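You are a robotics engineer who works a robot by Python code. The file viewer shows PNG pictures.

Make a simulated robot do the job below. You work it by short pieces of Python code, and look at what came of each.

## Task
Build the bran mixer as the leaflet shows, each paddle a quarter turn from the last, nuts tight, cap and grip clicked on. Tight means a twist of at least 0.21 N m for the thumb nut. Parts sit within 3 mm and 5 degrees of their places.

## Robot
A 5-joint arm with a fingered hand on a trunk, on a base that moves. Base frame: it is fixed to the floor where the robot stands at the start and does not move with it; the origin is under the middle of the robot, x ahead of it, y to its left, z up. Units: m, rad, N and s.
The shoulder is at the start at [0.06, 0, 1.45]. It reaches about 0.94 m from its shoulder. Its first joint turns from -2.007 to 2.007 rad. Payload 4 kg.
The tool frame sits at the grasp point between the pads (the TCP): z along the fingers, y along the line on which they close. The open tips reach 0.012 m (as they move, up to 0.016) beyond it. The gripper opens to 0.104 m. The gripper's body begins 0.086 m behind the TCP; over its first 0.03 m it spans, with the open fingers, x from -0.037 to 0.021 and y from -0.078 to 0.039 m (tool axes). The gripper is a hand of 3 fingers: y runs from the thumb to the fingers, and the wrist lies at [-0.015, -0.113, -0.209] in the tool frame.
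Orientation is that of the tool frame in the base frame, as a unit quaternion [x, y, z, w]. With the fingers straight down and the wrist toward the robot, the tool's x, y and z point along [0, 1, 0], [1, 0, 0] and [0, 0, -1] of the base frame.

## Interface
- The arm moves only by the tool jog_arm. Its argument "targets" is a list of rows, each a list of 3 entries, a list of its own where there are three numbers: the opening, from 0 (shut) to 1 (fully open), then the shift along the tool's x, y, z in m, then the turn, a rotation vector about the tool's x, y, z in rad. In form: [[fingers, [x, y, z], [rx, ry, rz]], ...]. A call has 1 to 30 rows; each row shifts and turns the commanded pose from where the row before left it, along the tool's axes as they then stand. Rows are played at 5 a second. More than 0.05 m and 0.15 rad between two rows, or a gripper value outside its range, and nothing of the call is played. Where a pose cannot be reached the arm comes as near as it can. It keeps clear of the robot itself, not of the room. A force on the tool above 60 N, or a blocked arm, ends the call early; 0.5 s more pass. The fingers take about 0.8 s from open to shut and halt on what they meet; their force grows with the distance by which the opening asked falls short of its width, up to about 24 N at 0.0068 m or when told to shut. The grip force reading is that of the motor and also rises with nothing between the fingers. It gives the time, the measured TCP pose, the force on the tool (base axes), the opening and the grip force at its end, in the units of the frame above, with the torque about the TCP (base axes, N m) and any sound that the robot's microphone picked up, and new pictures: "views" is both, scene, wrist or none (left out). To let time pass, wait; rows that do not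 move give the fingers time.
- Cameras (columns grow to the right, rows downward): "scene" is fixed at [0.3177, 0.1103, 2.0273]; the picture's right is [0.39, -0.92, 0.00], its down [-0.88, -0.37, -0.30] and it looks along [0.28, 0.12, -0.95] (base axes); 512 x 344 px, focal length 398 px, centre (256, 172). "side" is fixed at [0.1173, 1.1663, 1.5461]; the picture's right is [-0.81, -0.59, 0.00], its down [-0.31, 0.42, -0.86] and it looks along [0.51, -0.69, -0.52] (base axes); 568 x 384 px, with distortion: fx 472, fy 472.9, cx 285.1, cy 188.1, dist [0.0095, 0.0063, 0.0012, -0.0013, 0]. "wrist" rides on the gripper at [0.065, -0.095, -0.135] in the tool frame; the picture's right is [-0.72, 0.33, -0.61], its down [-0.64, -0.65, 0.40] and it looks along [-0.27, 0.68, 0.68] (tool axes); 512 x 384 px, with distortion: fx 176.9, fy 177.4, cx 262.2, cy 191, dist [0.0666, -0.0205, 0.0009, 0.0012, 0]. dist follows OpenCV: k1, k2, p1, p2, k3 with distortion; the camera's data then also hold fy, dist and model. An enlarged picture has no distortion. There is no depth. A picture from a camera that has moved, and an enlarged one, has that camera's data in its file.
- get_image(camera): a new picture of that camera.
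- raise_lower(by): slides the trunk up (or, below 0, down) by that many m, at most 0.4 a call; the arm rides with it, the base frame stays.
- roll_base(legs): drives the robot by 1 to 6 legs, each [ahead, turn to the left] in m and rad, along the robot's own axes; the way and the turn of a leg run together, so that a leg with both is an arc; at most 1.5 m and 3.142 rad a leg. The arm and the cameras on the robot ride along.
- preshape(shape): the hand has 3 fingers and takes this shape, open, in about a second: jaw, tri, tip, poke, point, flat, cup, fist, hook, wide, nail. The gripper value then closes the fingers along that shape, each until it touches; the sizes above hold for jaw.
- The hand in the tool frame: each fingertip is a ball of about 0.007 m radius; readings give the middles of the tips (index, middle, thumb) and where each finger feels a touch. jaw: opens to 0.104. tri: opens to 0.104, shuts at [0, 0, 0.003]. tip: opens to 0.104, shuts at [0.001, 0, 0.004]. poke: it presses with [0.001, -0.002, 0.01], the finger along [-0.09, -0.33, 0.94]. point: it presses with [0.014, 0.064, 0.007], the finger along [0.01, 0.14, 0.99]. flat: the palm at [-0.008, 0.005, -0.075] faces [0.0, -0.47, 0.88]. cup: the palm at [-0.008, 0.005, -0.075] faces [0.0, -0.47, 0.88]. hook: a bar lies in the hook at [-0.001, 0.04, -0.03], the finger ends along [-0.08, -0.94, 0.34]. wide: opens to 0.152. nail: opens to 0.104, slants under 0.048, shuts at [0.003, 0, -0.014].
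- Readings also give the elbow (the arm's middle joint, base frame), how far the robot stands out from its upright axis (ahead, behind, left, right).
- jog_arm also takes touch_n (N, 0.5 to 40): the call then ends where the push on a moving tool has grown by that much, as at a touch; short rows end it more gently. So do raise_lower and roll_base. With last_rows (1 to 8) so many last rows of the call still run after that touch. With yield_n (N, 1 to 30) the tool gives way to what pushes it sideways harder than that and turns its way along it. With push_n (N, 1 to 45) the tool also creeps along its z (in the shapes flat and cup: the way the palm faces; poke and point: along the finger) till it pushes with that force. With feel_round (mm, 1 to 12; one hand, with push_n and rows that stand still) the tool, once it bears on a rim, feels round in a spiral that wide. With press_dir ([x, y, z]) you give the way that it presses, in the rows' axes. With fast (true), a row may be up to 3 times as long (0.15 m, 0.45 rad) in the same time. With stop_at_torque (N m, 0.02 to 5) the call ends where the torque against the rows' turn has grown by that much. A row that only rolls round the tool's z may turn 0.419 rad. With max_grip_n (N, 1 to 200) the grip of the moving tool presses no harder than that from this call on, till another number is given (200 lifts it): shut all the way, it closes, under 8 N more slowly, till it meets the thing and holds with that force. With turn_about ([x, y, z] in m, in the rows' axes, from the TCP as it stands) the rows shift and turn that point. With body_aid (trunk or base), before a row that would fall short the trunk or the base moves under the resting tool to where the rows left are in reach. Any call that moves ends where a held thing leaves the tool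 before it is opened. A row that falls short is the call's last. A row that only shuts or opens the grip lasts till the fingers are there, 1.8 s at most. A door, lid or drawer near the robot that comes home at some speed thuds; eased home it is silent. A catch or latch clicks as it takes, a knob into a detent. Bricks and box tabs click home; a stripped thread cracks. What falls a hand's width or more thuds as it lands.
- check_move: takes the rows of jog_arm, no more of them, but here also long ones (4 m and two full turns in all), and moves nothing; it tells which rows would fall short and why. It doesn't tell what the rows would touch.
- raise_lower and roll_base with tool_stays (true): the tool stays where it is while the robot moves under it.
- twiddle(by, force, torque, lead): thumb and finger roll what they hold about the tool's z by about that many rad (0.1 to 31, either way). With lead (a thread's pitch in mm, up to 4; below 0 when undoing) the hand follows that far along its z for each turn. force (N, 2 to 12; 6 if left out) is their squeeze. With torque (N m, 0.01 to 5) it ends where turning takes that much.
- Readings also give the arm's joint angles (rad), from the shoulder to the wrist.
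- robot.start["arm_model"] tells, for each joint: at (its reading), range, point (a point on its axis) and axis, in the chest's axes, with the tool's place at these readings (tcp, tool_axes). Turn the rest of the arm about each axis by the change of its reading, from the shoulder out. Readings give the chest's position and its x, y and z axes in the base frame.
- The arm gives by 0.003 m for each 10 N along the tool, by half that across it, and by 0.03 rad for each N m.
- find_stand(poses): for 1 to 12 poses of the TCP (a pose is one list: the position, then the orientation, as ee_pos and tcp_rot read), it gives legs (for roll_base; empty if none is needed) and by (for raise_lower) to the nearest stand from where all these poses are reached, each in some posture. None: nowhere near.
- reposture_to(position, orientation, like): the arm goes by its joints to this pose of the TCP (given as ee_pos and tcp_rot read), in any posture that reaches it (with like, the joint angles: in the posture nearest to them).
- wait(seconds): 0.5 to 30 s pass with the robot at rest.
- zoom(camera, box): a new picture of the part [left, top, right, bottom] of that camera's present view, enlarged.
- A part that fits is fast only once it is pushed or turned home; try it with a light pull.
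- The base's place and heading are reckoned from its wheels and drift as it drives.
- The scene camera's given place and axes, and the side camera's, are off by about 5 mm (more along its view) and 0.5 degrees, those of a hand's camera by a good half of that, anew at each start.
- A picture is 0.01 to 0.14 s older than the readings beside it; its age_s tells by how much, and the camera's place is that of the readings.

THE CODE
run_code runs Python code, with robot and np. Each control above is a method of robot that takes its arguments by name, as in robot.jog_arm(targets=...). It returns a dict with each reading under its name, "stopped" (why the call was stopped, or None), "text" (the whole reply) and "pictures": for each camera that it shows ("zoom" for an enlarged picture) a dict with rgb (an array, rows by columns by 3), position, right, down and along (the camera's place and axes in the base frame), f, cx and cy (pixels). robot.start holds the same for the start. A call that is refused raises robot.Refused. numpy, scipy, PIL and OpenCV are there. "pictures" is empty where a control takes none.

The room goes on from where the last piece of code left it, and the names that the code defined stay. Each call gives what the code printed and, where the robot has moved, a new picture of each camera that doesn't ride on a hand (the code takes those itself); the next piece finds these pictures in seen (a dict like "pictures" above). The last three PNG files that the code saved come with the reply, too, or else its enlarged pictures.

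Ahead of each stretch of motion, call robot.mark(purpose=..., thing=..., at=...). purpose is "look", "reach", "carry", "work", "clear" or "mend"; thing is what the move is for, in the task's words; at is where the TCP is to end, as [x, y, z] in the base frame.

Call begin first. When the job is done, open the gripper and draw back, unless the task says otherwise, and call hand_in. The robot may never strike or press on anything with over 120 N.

Request:
begin()

```text
The code runs in /workdir/runs/start0.
t: 0.0
ee_pos: [0.2777, 0.1691, 1.0192]
tcp_rot: [0.465, 0.885, 0.0, -0.001]
ft_force: [0.0, 0.3, -0.6]
moment: [0.01, 0.01, 0.01]
finger_gap: 0.1036
finger_force: 0.0
shape: jaw
fingertips: [[0.0054, 0.0576, 0.0033], [-0.0111, 0.0595, 0.0042], [-0.0001, -0.0594, 0.0017]]
joint angles: [-0.606, 1.183, 0.0, 2.552, 0.0, -1.239, 0.005]
elbow: [0.3277, 0.187, 1.5465]
trunk travel left (down, up): [-0.963, 0.027]
robot x, y, heading: [-0.0009, 0.0024, -0.004]
stands out: [0.413, 0.286, 0.326, 0.326]
chest position: [0.0011, 0.0006, 1.45]
chest axes: [[1.0, 0.0, 0.0], [0.0, 1.0, -0.0002], [0.0, 0.0002, 1.0]]
at 0 s; pictures: scene, side
```

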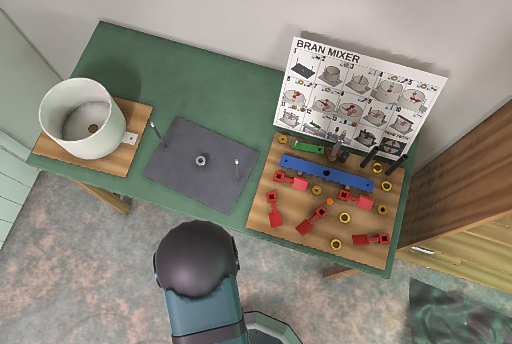

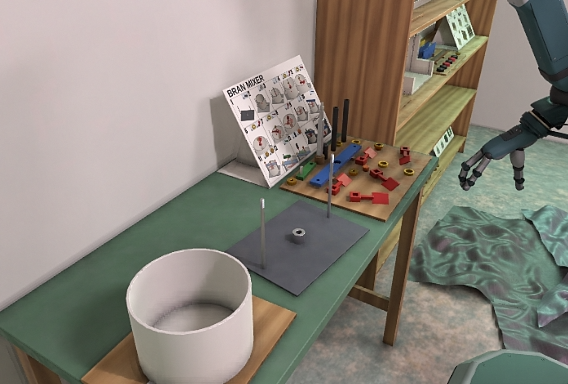

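```python
from PIL import Image
import json
print({k:v for k,v in robot.start.items() if k not in('pictures','text')})
def Z(cam,box,name=None):
    r=robot.zoom(camera=cam,box=box)
    p=r['pictures']['zoom']
    if name: Image.fromarray(p['rgb']).save(name)
    return p
p=Z('scene',[270,30,455,165],'a.png'); print(p['rgb'].shape,{k:v for k,v in p.items() if k!='rgb'})
p=Z('scene',[240,125,420,270],'b.png')
p=Z('side',[270,90,450,230],'c.png')
```

```text
{'stopped': None, 't': 0.0, 'ee_pos': [0.2777, 0.1691, 1.0192], 'tcp_rot': [0.465, 0.885, 0.0, -0.001], 'ft_force': [0.0, 0.3, -0.6], 'moment': [0.01, 0.01, 0.01], 'finger_gap': 0.1036, 'finger_force': 0.0, 'shape': 'jaw', 'fingertips': [[0.0054, 0.0576, 0.0033], [-0.0111, 0.0595, 0.0042], [-0.0001, -0.0594, 0.0017]], 'joint angles': [-0.606, 1.183, 0.0, 2.552, 0.0, -1.239, 0.005], 'elbow': [0.3277, 0.187, 1.5465], 'trunk travel left (down, up)': [-0.963, 0.027], 'robot x, y, heading': [-0.0009, 0.0024, -0.004], 'stands out': [0.413, 0.286, 0.326, 0.326], 'chest position': [0.0011, 0.0006, 1.45], 'chest axes': [[1.0, 0.0, 0.0], [0.0, 1.0, -0.0002], [0.0, 0.0002, 1.0]], 'arm_model': {'at': [-0.60598, 1.18386, 0.0, 2.55097, 0.0, -1.23901, 0.00506], 'range': [[-1.95477, 1.95477], [-0.31416, 2.70526], [0.0, 0.0], [0.03491, 2.56563], [0.0, 0.0], [-2.00713, 2.00713], [-3.00197, 3.00197]], 'point': [[0.06, -0.0002, -0.0999], [0.06, -0.0002, 0.0001], [0.1375, 0.0535, 0.0385], [0.3299, 0.1868, 0.0936], [0.3032, 0.1683, -0.0214], [0.1924, 0.0916, -0.2214], [0.227, 0.1156, -0.2773]], 'axis': [[0.0, 0.0002, -1.0], [-0.5696, 0.8219, 0.0001], [0.0, 0.0, 0.0], [-0.5696, 0.8219, 0.0001], [0.0, 0.0, 0.0], [-0.5696, 0.8219, 0.0001], [0.4947, 0.343, -0.7985]], 'slides': [False, False, False, False, False, False, False], 'tcp': [0.277, 0.1689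, -0.4305], 'tool_axes': [[-0.5663, 0.8242, 0.0032], [0.8242, 0.5663, 0.0001], [-0.0017, 0.0027, -1.0]]}}
(344, 512, 3) {'position': array([0.3177, 0.1103, 2.0273]), 'right': array([ 0.3904, -0.9206,  0.    ]), 'down': array([-0.8768, -0.3718, -0.3049]), 'along': array([ 0.2807,  0.119 , -0.9524]), 'f': 1014.1, 'cx': -15.4, 'cy': 361.8, 'age_s': 0.059}
at 0 s; pictures: a.png, b.png, c.png
```

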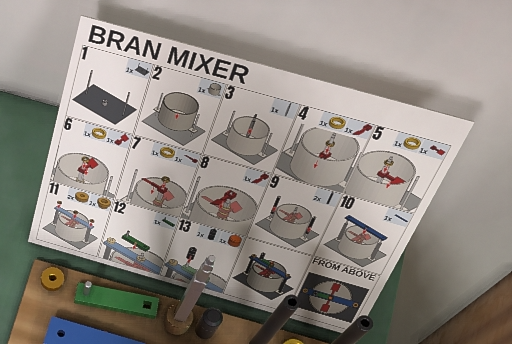

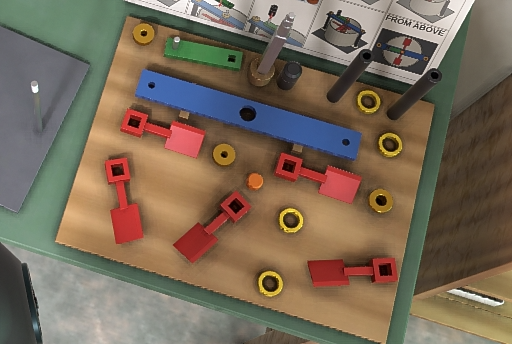

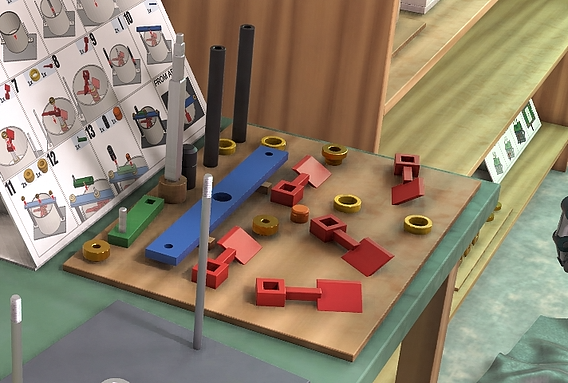

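```python
import cv2
def Zs(cam,box,name,s=2):
    p=Z(cam,box)
    im=cv2.resize(p['rgb'],None,fx=s,fy=s,interpolation=cv2.INTER_CUBIC)
    Image.fromarray(im).save(name); return p
Zs('scene',[282,45,367,102],'a.png');Zs('scene',[355,60,445,120],'b.png');Zs('scene',[272,80,357,137],'c.png')
```

```text
at 0 s; pictures: a.png, b.png, c.png
```

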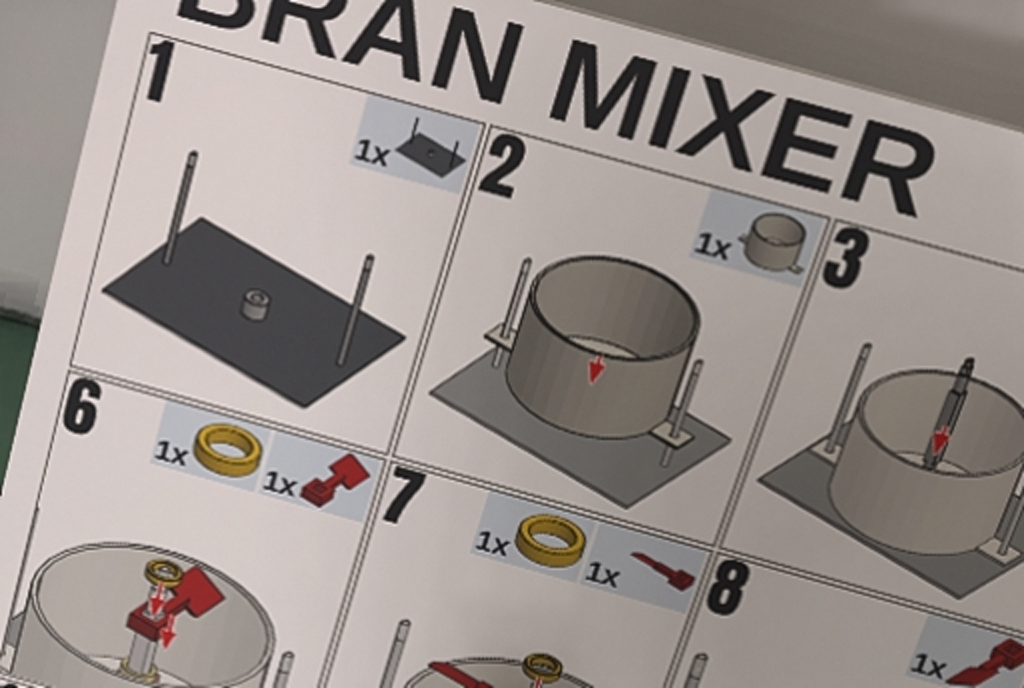

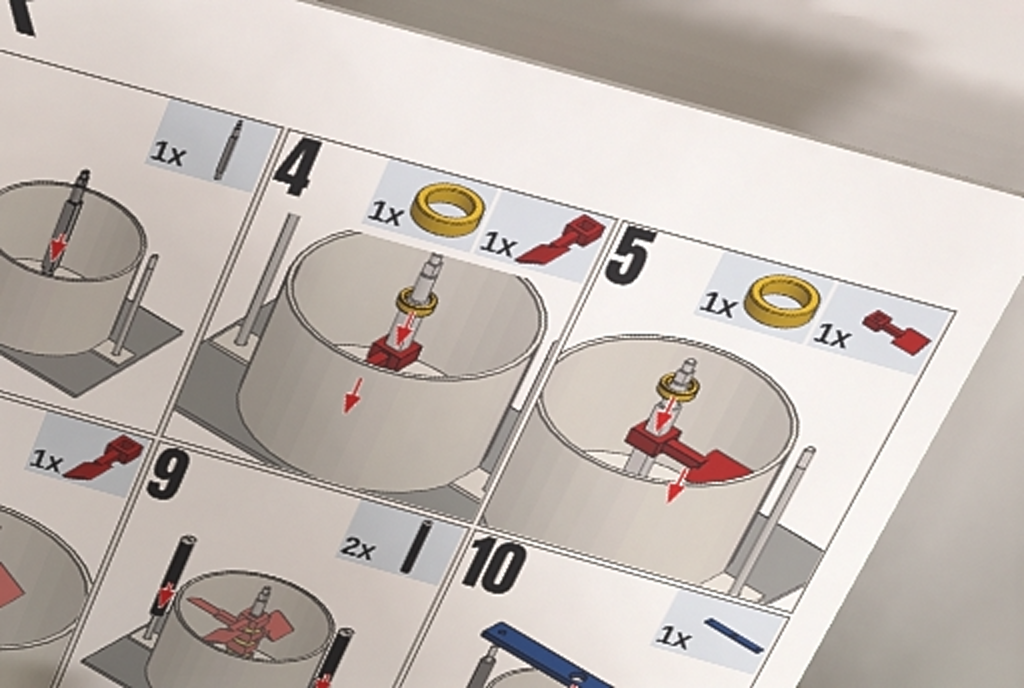

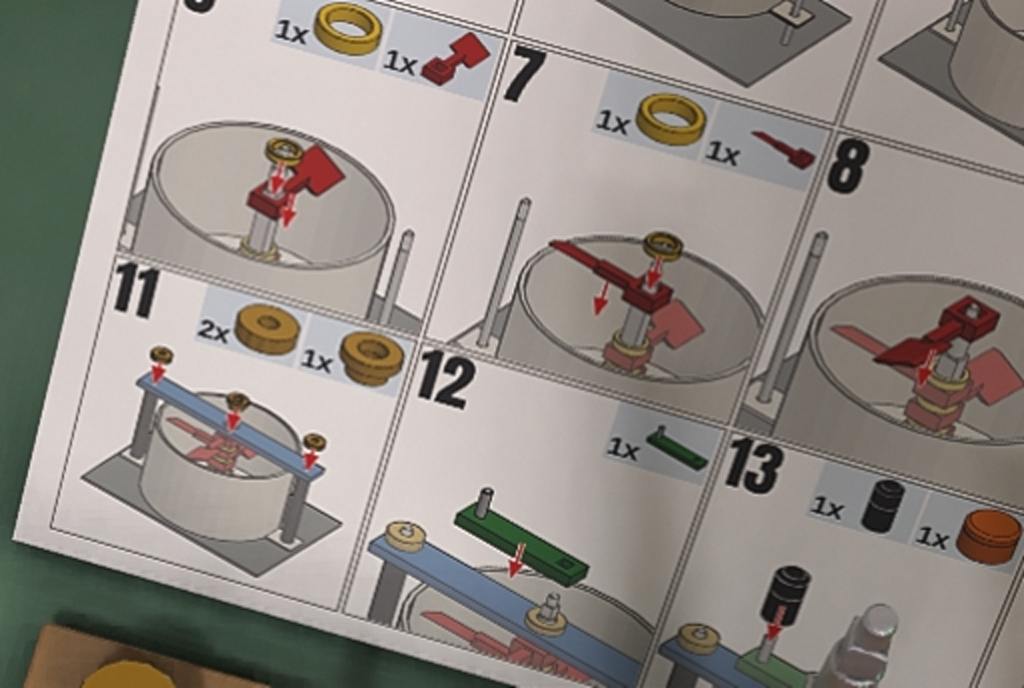

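```python
Zs('scene',[340,100,425,160],'a.png');Zs('side',[225,55,325,125],'b.png');Zs('side',[245,115,345,190],'c.png')
```

```text
at 0 s; pictures: a.png, b.png, c.png
```

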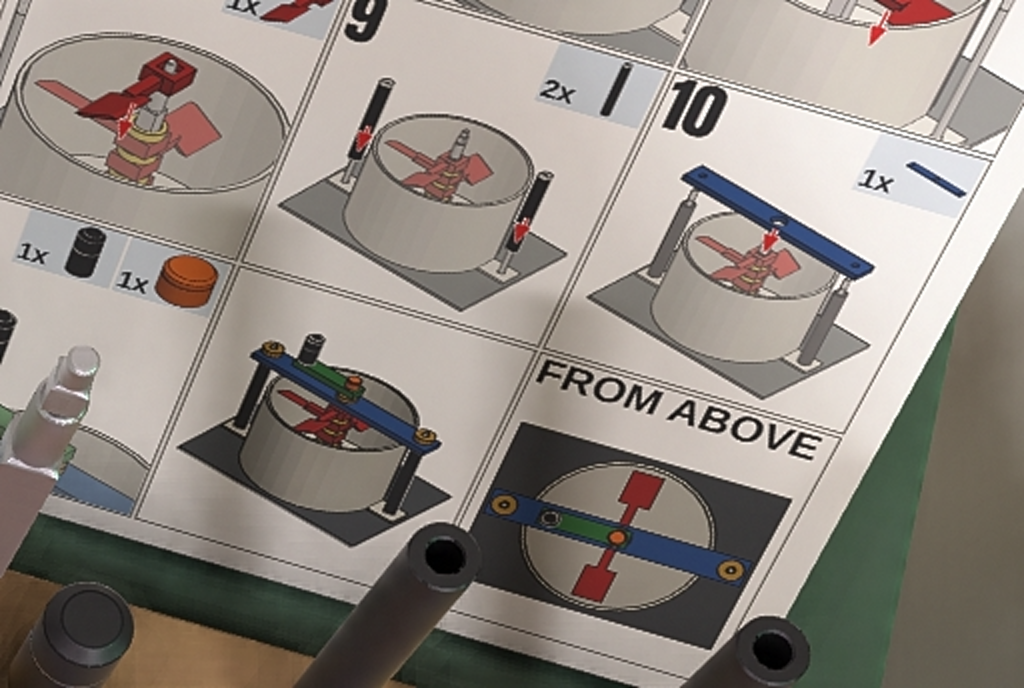

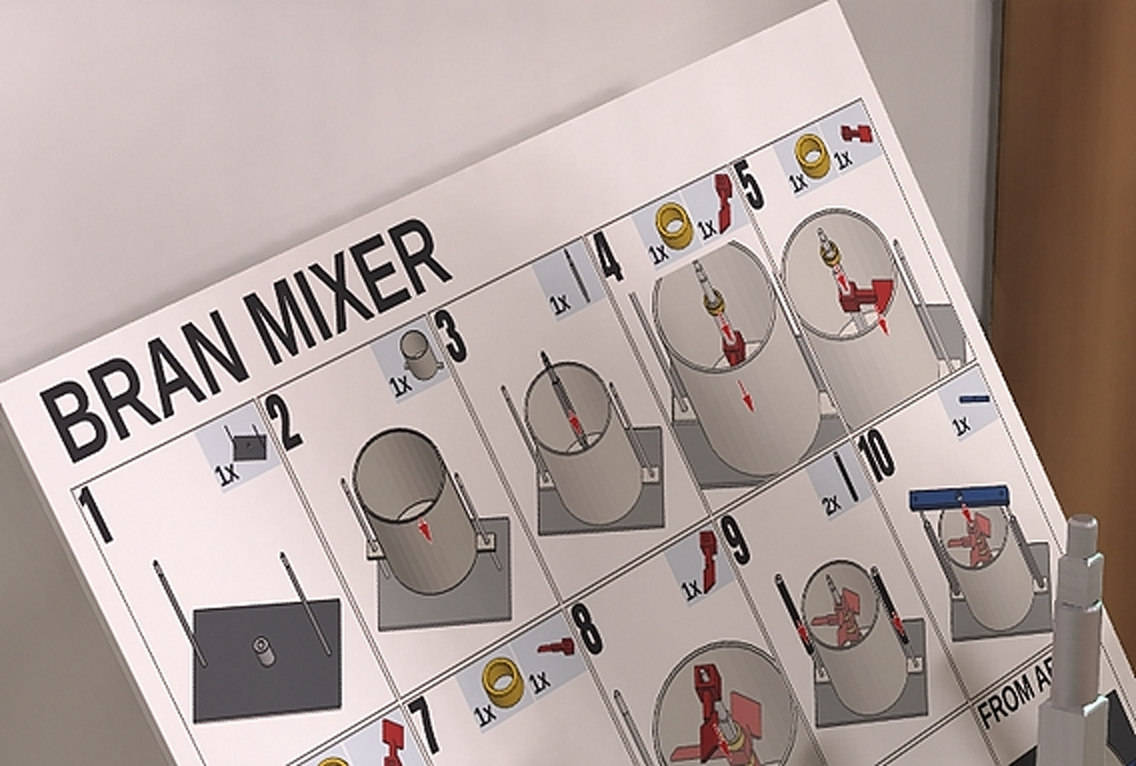

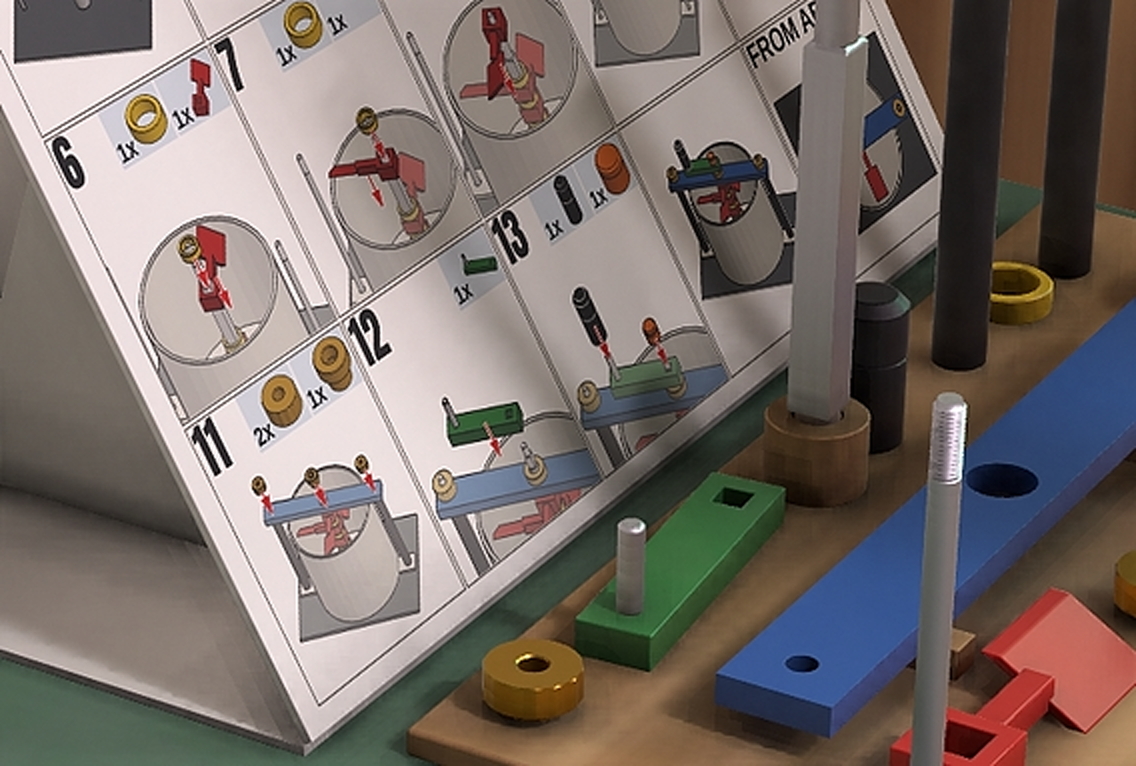

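```python
import time, pickle
from scipy.spatial.transform import Rotation as Rot
from scipy.optimize import least_squares
np.set_printoptions(precision=4,suppress=True,linewidth=160)
SZ={'scene':(512,344),'side':(568,384),'wrist':(512,384)}
def zc(cam,u,v,k=6):
    w,h=SZ[cam]; bw,bh=w/k,h/k
    l=min(max(u-bw/2,0),w-bw); t=min(max(v-bh/2,0),h-bh)
    p=robot.zoom(camera=cam,box=[float(l),float(t),float(l+bw),float(t+bh)])['pictures']['zoom']
    p=dict(p);p['cam']=cam
    return p
def save(p,name,s=2,grid=True):
    im=cv2.resize(p['rgb'],None,fx=s,fy=s,interpolation=cv2.INTER_CUBIC)
    if grid:
        H,W=p['rgb'].shape[:2]
        for x in range(0,W,50):
            cv2.line(im,(int((x+.5)*s),0),(int((x+.5)*s),8),(255,255,0),1);cv2.putText(im,str(x),(int(x*s)+3,18),0,0.4,(255,255,0),1)
        for y in range(0,H,50):
            cv2.line(im,(0,int((y+.5)*s)),(8,int((y+.5)*s)),(255,255,0),1);cv2.putText(im,str(y),(10,int(y*s)+4),0,0.4,(255,255,0),1)
    Image.fromarray(im).save(name)
P={}
P['s_base']=zc('scene',200,160,4); save(P['s_base'],'a.png')
P['s_tub']=zc('scene',88,122,3.5); save(P['s_tub'],'b.png')
P['d_base']=zc('side',298,225,3); save(P['d_base'],'c.png')
for k in P: print(k,{a:b for a,b in P[k].items() if a!='rgb'})
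for k,v in robot.start['pictures'].items(): print(k,{a:b for a,b in v.items() if a!='rgb'})
```

```text
s_base {'position': array([0.3177, 0.1103, 2.0273]), 'right': array([ 0.3904, -0.9206,  0.    ]), 'down': array([-0.8768, -0.3718, -0.3049]), 'along': array([ 0.2807,  0.119 , -0.9524]), 'f': 1591.9, 'cx': 480.0, 'cy': 220.0, 'age_s': 0.059, 'cam': 'scene'}
s_tub {'position': array([0.3177, 0.1103, 2.0273]), 'right': array([ 0.3904, -0.9206,  0.    ]), 'down': array([-0.8768, -0.3718, -0.3049]), 'along': array([ 0.2807,  0.119 , -0.9524]), 'f': 1393.7, 'cx': 844.3, 'cy': 347.1, 'age_s': 0.059, 'cam': 'scene'}
d_base {'position': array([0.1173, 1.1663, 1.5461]), 'right': array([-0.8067, -0.591 ,  0.    ]), 'down': array([-0.3056,  0.4171, -0.8559]), 'along': array([ 0.5059, -0.6905, -0.5171]), 'f': 1415.2, 'cx': 245.0, 'cy': 81.1, 'age_s': 0.098, 'cam': 'side'}
scene {'position': array([0.3177, 0.1103, 2.0273]), 'right': array([ 0.3904, -0.9206,  0.    ]), 'down': array([-0.8768, -0.3718, -0.3049]), 'along': array([ 0.2807,  0.119 , -0.9524]), 'f': 398.0, 'cx': 256.0, 'cy': 172.0, 'age_s': 0.059}
wrist {'position': array([0.1637, 0.1678, 1.1553]), 'right': array([ 0.678 , -0.4093,  0.6105]), 'down': array([-0.1756, -0.8967, -0.4062]), 'along': array([ 0.7138,  0.1683, -0.6799]), 'f': 176.9, 'cx': 262.2, 'cy': 191.0, 'fy': 177.4, 'dist': array([ 0.0666, -0.0205,  0.0009,  0.0012,  0.    ]), 'model': 'radial', 'age_s': 0.047}
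side {'position': array([0.1173, 1.1663, 1.5461]), 'right': array([-0.8067, -0.591 ,  0.    ]), 'down': array([-0.3056,  0.4171, -0.8559]), 'along': array([ 0.5059, -0.6905, -0.5171]), 'f': 472.0, 'cx': 285.1, 'cy': 188.1, 'fy': 472.9, 'dist': array([ 0.0095,  0.0063,  0.0012, -0.0013,  0.    ]), 'model': 'radial', 'age_s': 0.098}
at 0 s; pictures: a.png, b.png, c.png
```

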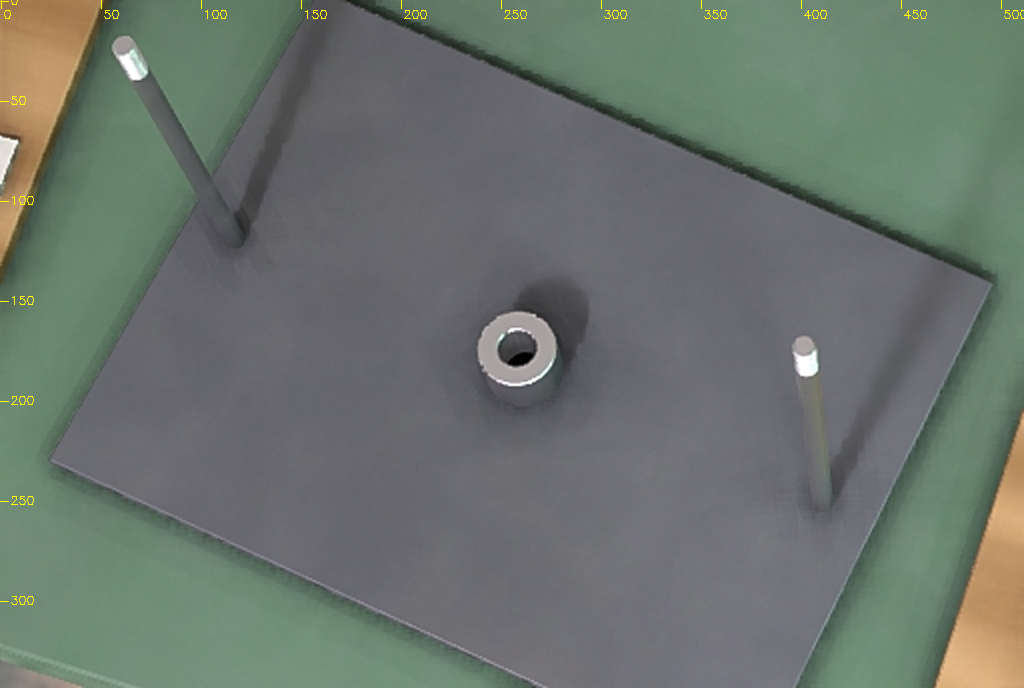

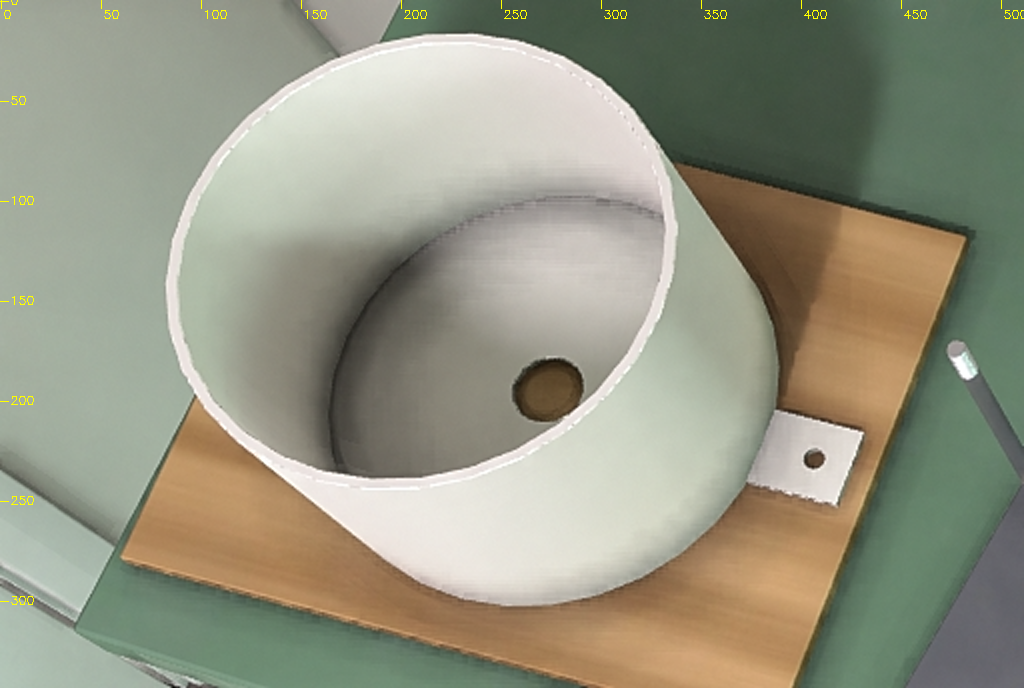

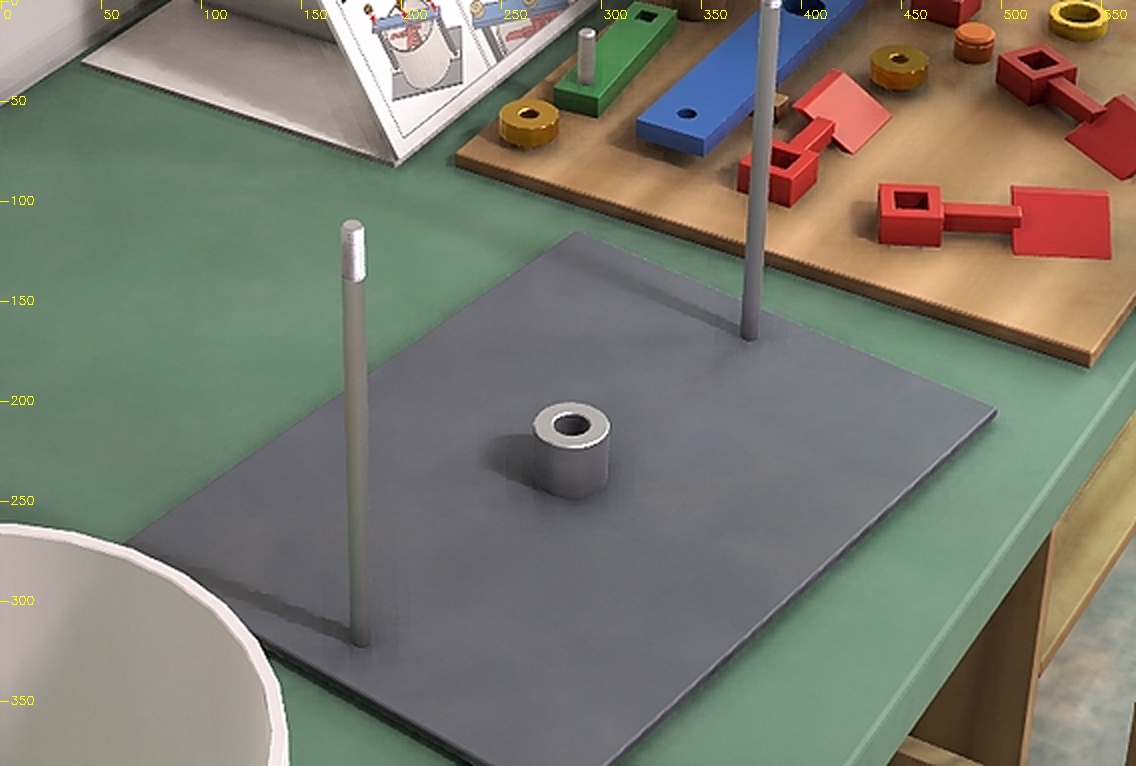

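```python
CORR={'scene':np.zeros(6),'side':np.zeros(6),'wrist':np.zeros(6)}  # (dpos in cam axes, rotvec in cam axes)
def camRC(p,corr=None):
    R=np.array([p['right'],p['down'],p['along']],float).T
    U,_,Vt=np.linalg.svd(R);R=U@Vt
    c=CORR[p['cam']] if corr is None else corr
    C=np.array(p['position'],float)+R@c[:3]
    return R@Rot.from_rotvec(c[3:]).as_matrix(),C
def proj(p,X,corr=None):
    R,C=camRC(p,corr); Y=(np.asarray(X,float)-C)@R
    x=Y[...,0]/Y[...,2];y=Y[...,1]/Y[...,2]
    if 'dist' in p:
        k1,k2,p1,p2,k3=p['dist'];r2=x*x+y*y;d=1+k1*r2+k2*r2**2+k3*r2**3
        x,y=x*d+2*p1*x*y+p2*(r2+2*x*x),y*d+p1*(r2+2*y*y)+2*p2*x*y
    return np.stack([p['f']*x+p['cx'],p.get('fy',p['f'])*y+p['cy']],-1)
def ray(p,uv,corr=None):
    R,C=camRC(p,corr)
    x=(uv[0]-p['cx'])/p['f'];y=(uv[1]-p['cy'])/p.get('fy',p['f'])
    if 'dist' in p:
        x,y=cv2.undistortPointsIter(np.array([[[x,y]]],float),np.eye(3),np.array(p['dist'],float),None,None,(3,100,1e-9))[0,0]
    d=R@np.array([x,y,1.]);return C,d/np.linalg.norm(d)
def onz(p,uv,z):
    C,d=ray(p,uv);return C+d*(z-C[2])/d[2]
def tri(*obs):
    A=np.zeros((3,3));b=np.zeros(3);rs=[ray(p,uv) for p,uv in obs]
    for C,d in rs:
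        M=np.eye(3)-np.outer(d,d);A+=M;b+=M@C
    X=np.linalg.solve(A,b)
    return X,[round(float(np.linalg.norm(np.cross(X-C,d)))*1000,2) for C,d in rs]
FULL={k:dict(v,cam=k) for k,v in robot.start['pictures'].items()}
h=lambda x,y:(x/2,y/2)
for n,a,b in [('rodL top',(123,45),(352,226)),('rodR foot',(822,507),(750,336)),('rodL foot',(235,240),(361,641)),('bearing',(517,348),(571,424)),('cornerFR',(992,284),(577,232))]:
    print(n,tri((P['s_base'],h(*a)),(P['d_base'],h(*b))))
for n,uv in [('table FL',(26,161)),('table FR',(390,279)),('table BL',(101,20))]:
    print(n,onz(FULL['scene'],uv,0.75))
Image.fromarray(cv2.resize(FULL['wrist']['rgb'],None,fx=2,fy=2,interpolation=cv2.INTER_CUBIC)).save('a.png')
```

```text
rodL top (array([0.6269, 0.5498, 1.0392]), [0.73, 0.73])
rodR foot (array([0.6176, 0.295 , 0.8559]), [0.13, 0.13])
rodL foot (array([0.6267, 0.5509, 0.8592]), [0.03, 0.03])
bearing (array([0.6227, 0.4229, 0.8833]), [0.17, 0.17])
cornerFR (array([0.7262, 0.2699, 0.8554]), [1.0, 1.0])
table FL [0.425  1.0052 0.75  ]
table FR [ 0.5356 -0.2489  0.75  ]
table BL [1.0259 1.057  0.75  ]
at 0 s; pictures: a.png
```

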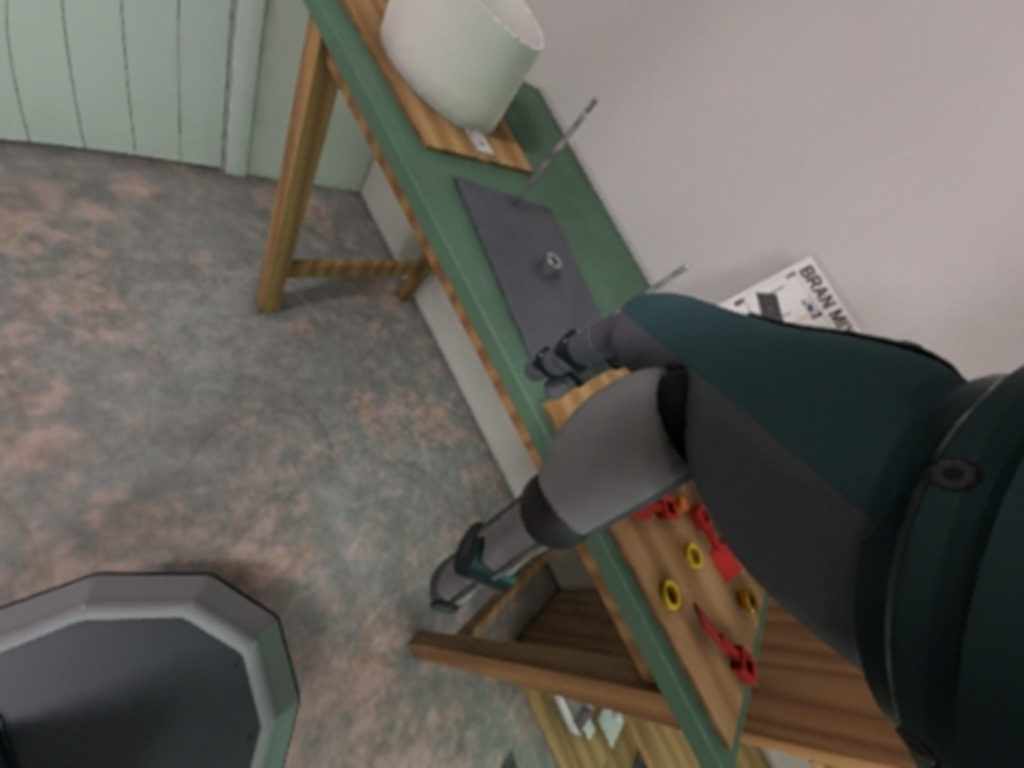

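```python
def mosaic(cam,box,k=6):
    w,h_=SZ[cam];bw,bh=w/k,h_/k
    tiles=[]
    nx=int(np.ceil((box[2]-box[0])/(bw*0.92)));ny=int(np.ceil((box[3]-box[1])/(bh*0.92)))
    for v in np.linspace(box[1]+bh/2,box[3]-bh/2,ny):
        for u in np.linspace(box[0]+bw/2,box[2]-bw/2,nx):
            tiles.append(zc(cam,u,v,k))
    f=FULL[cam]['f']*k
    xs=[((0-t['cx'])/t['f'],(w-t['cx'])/t['f'],(0-t['cy'])/t['f'],(h_-t['cy'])/t['f']) for t in tiles];xs=np.array(xs)
    x0,x1,y0,y1=xs[:,0].min(),xs[:,1].max(),xs[:,2].min(),xs[:,3].max()
    W,H=int((x1-x0)*f),int((y1-y0)*f);cx,cy=-x0*f,-y0*f
    acc=np.zeros((H,W,3),np.float32);wt=np.zeros((H,W),np.float32)
    wy=np.minimum(np.arange(h_),np.arange(h_)[::-1]);wx=np.minimum(np.arange(w),np.arange(w)[::-1])
    w0=(np.clip(np.minimum(wy[:,None],wx[None,:]),0,12)/12.).astype(np.float32)**2+1e-4
    for t in tiles:
        s=f/t['f']
        M=np.array([[s,0,cx+(0.5-t['cx'])*s-0.5],[0,s,cy+(0.5-t['cy'])*s-0.5]])
        ww=cv2.warpAffine(w0,M,(W,H));acc+=cv2.warpAffine(t['rgb'].astype(np.float32),M,(W,H),flags=cv2.INTER_CUBIC,borderMode=cv2.BORDER_REPLICATE)*ww[...,None];wt+=ww
    out={a:tiles[0][a] for a in('position','right','down','along','cam')}
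    out.update(rgb=np.clip(acc/np.maximum(wt,1e-6)[...,None],0,255).astype(np.uint8),f=f,cx=cx,cy=cy)
    return out
def crop(p,u,v,w,h_,s):
    l=int(round(u-w/2));t=int(round(v-h_/2))
    M=np.array([[s,0,(0.5-l)*s-0.5],[0,s,(0.5-t)*s-0.5]],float)
    im=cv2.warpAffine(p['rgb'],M,(int(w*s),int(h_*s)),flags=cv2.INTER_CUBIC)
    q={a:p[a] for a in('position','right','down','along','cam')}
    if 'dist' in p: q['dist']=p['dist'];q['fy']=p['fy']*s
    q.update(rgb=im,f=p['f']*s,cx=(p['cx']-l)*s,cy=(p['cy']-t)*s);return q
def cropX(p,X,w,h_,s):
    u,v=proj(p,X);return crop(p,u,v,w,h_,s)
def sv(p,name,lines=(),pts=(),grid=100):
    im=np.ascontiguousarray(p['rgb'].copy());H,W=im.shape[:2]
    for L in lines:
        uv=proj(p,np.array(L))-0.5
        cv2.polylines(im,[np.round(uv*16).astype(np.int32)],False,(0,255,255),1,cv2.LINE_AA,4)
    for X in pts:
        u,v=proj(p,np.array(X))-0.5
        cv2.drawMarker(im,(int(round(u)),int(round(v))),(255,0,255),cv2.MARKER_CROSS,11,1)
    if grid:
        for x in range(0,W,grid):
            cv2.line(im,(x,0),(x,8),(255,255,0),1);cv2.putText(im,str(x),(x+3,18),0,0.4,(255,255,0),1)
        for y in range(grid,H,grid):
            cv2.line(im,(0,y),(8,y),(255,255,0),1);cv2.putText(im,str(y),(10,y+4),0,0.4,(255,255,0),1)
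    if name: Image.fromarray(im).save(name)
    return im
t0=time.time()
MS=mosaic('scene',[15,60,425,290]);print(MS['rgb'].shape,time.time()-t0)
MD=mosaic('side',[70,85,568,384]);print(MD['rgb'].shape,time.time()-t0)
A=cropX(MS,[0.64,0.12,0.86],520,380,2.2);sv(A,'a.png')
B=cropX(MS,[0.66,-0.03,0.86],520,380,2.2);sv(B,'b.png')
C_=cropX(MS,[0.56,0.0,0.86],640,400,1.8);sv(C_,'c.png')
print(robot.get_image(camera='scene')['t'] if 0 else '')
```

```text
(1380, 2460, 3) 22.400492429733276
(1789, 2983, 3) 69.55187249183655
at 0 s; pictures: a.png, b.png, c.png
```

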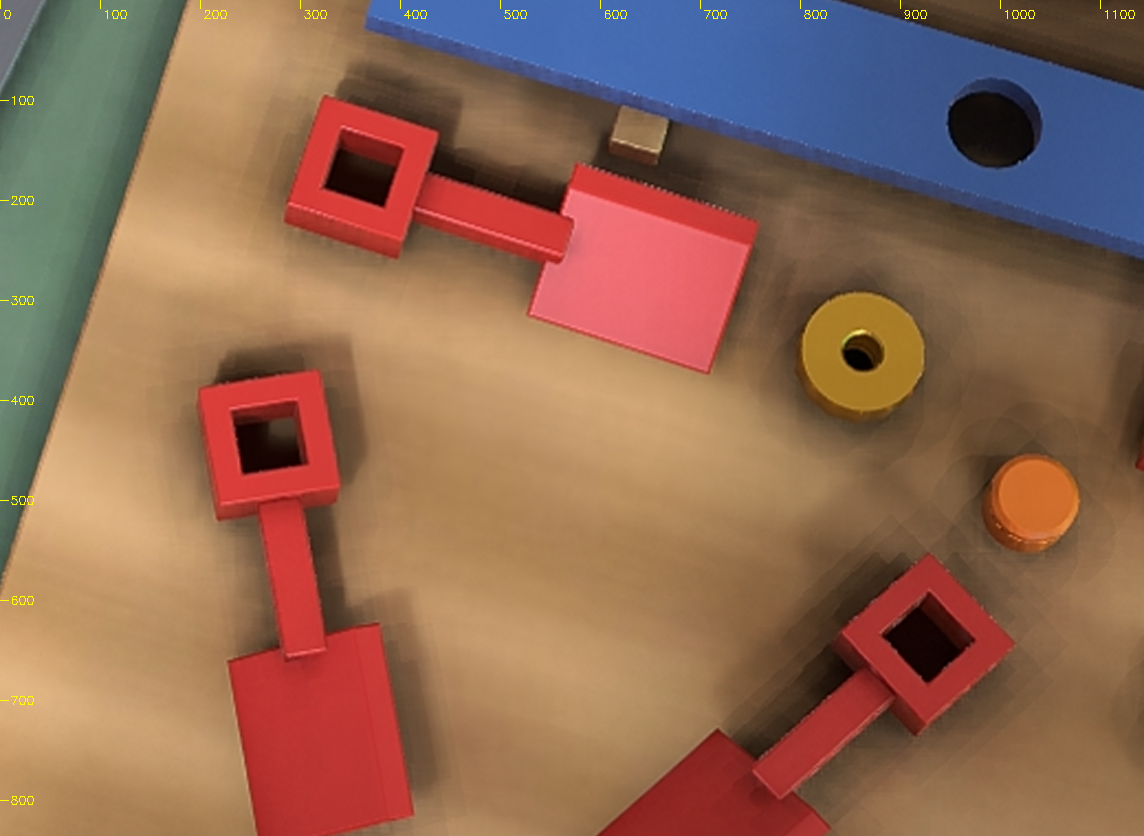

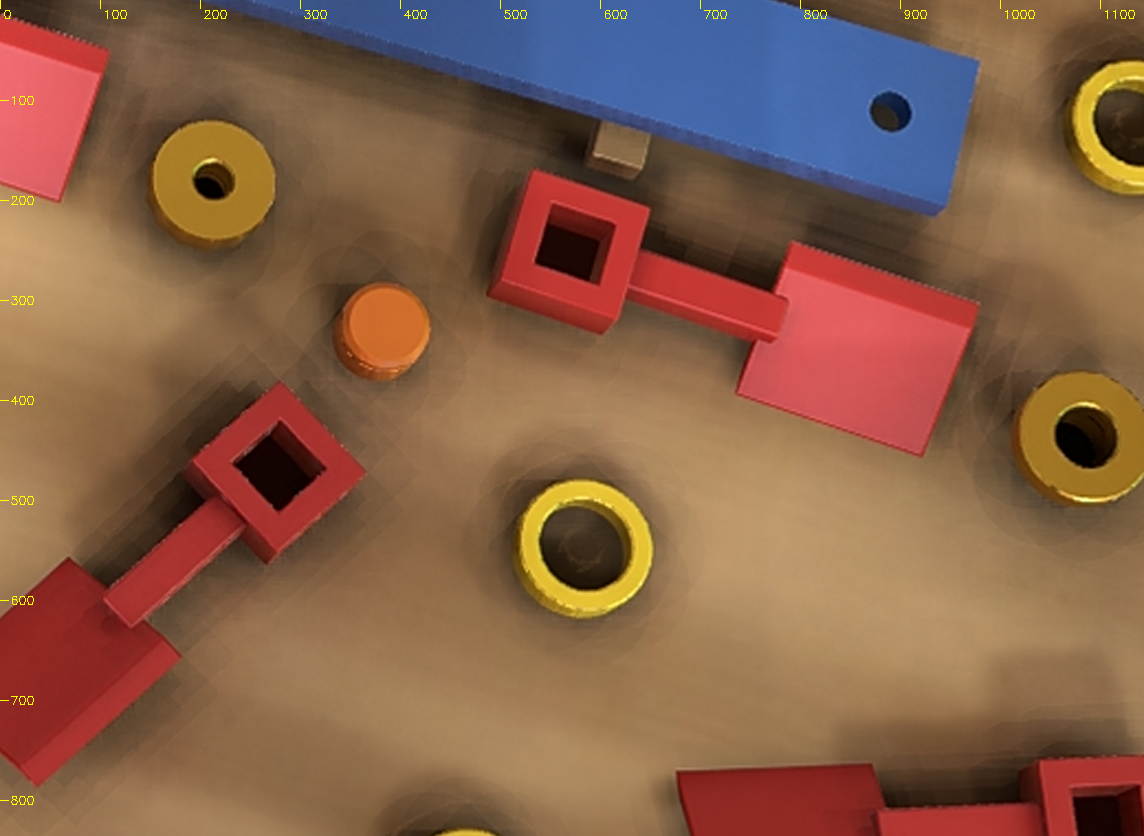

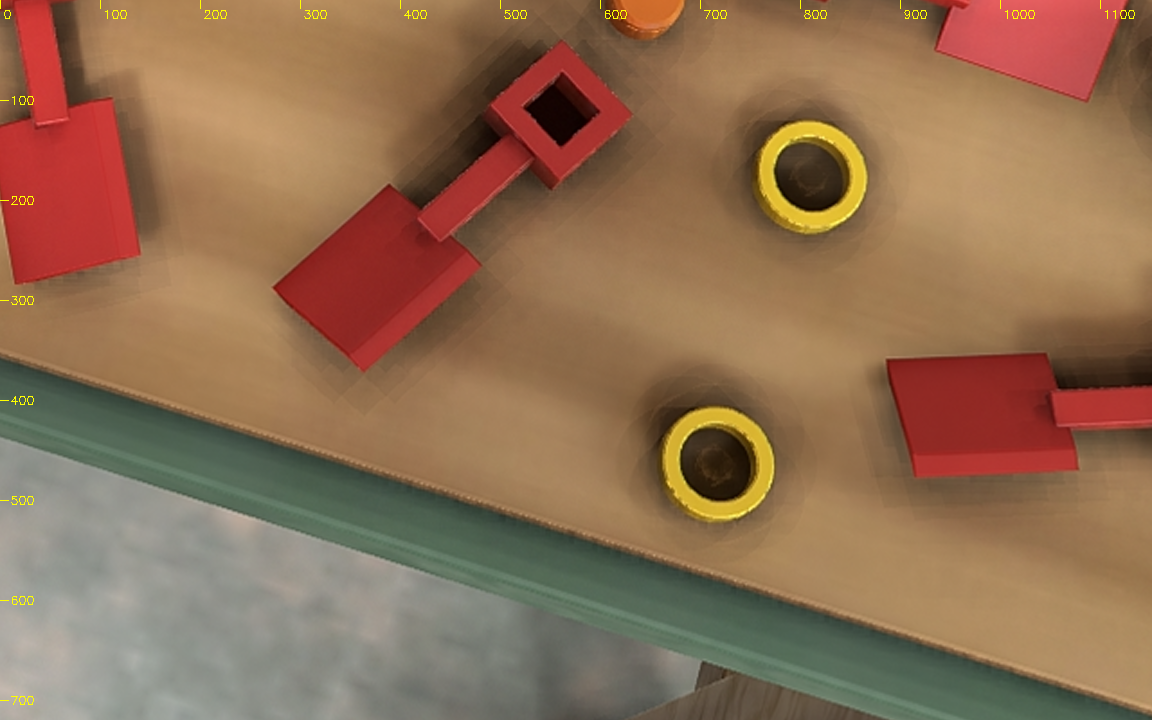

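```python
pickle.dump((MS,MD,FULL),open('m0.pkl','wb'))
D_=cropX(MS,[0.77,0.10,0.88],620,460,1.9);sv(D_,'a.png')
E_=cropX(MS,[0.75,-0.08,0.90],560,500,1.9);sv(E_,'b.png')
F_=cropX(MD,[0.66,0.05,0.90],1050,760,1.2);sv(F_,'c.png')
```

```text
at 0 s; pictures: a.png, b.png, c.png
```

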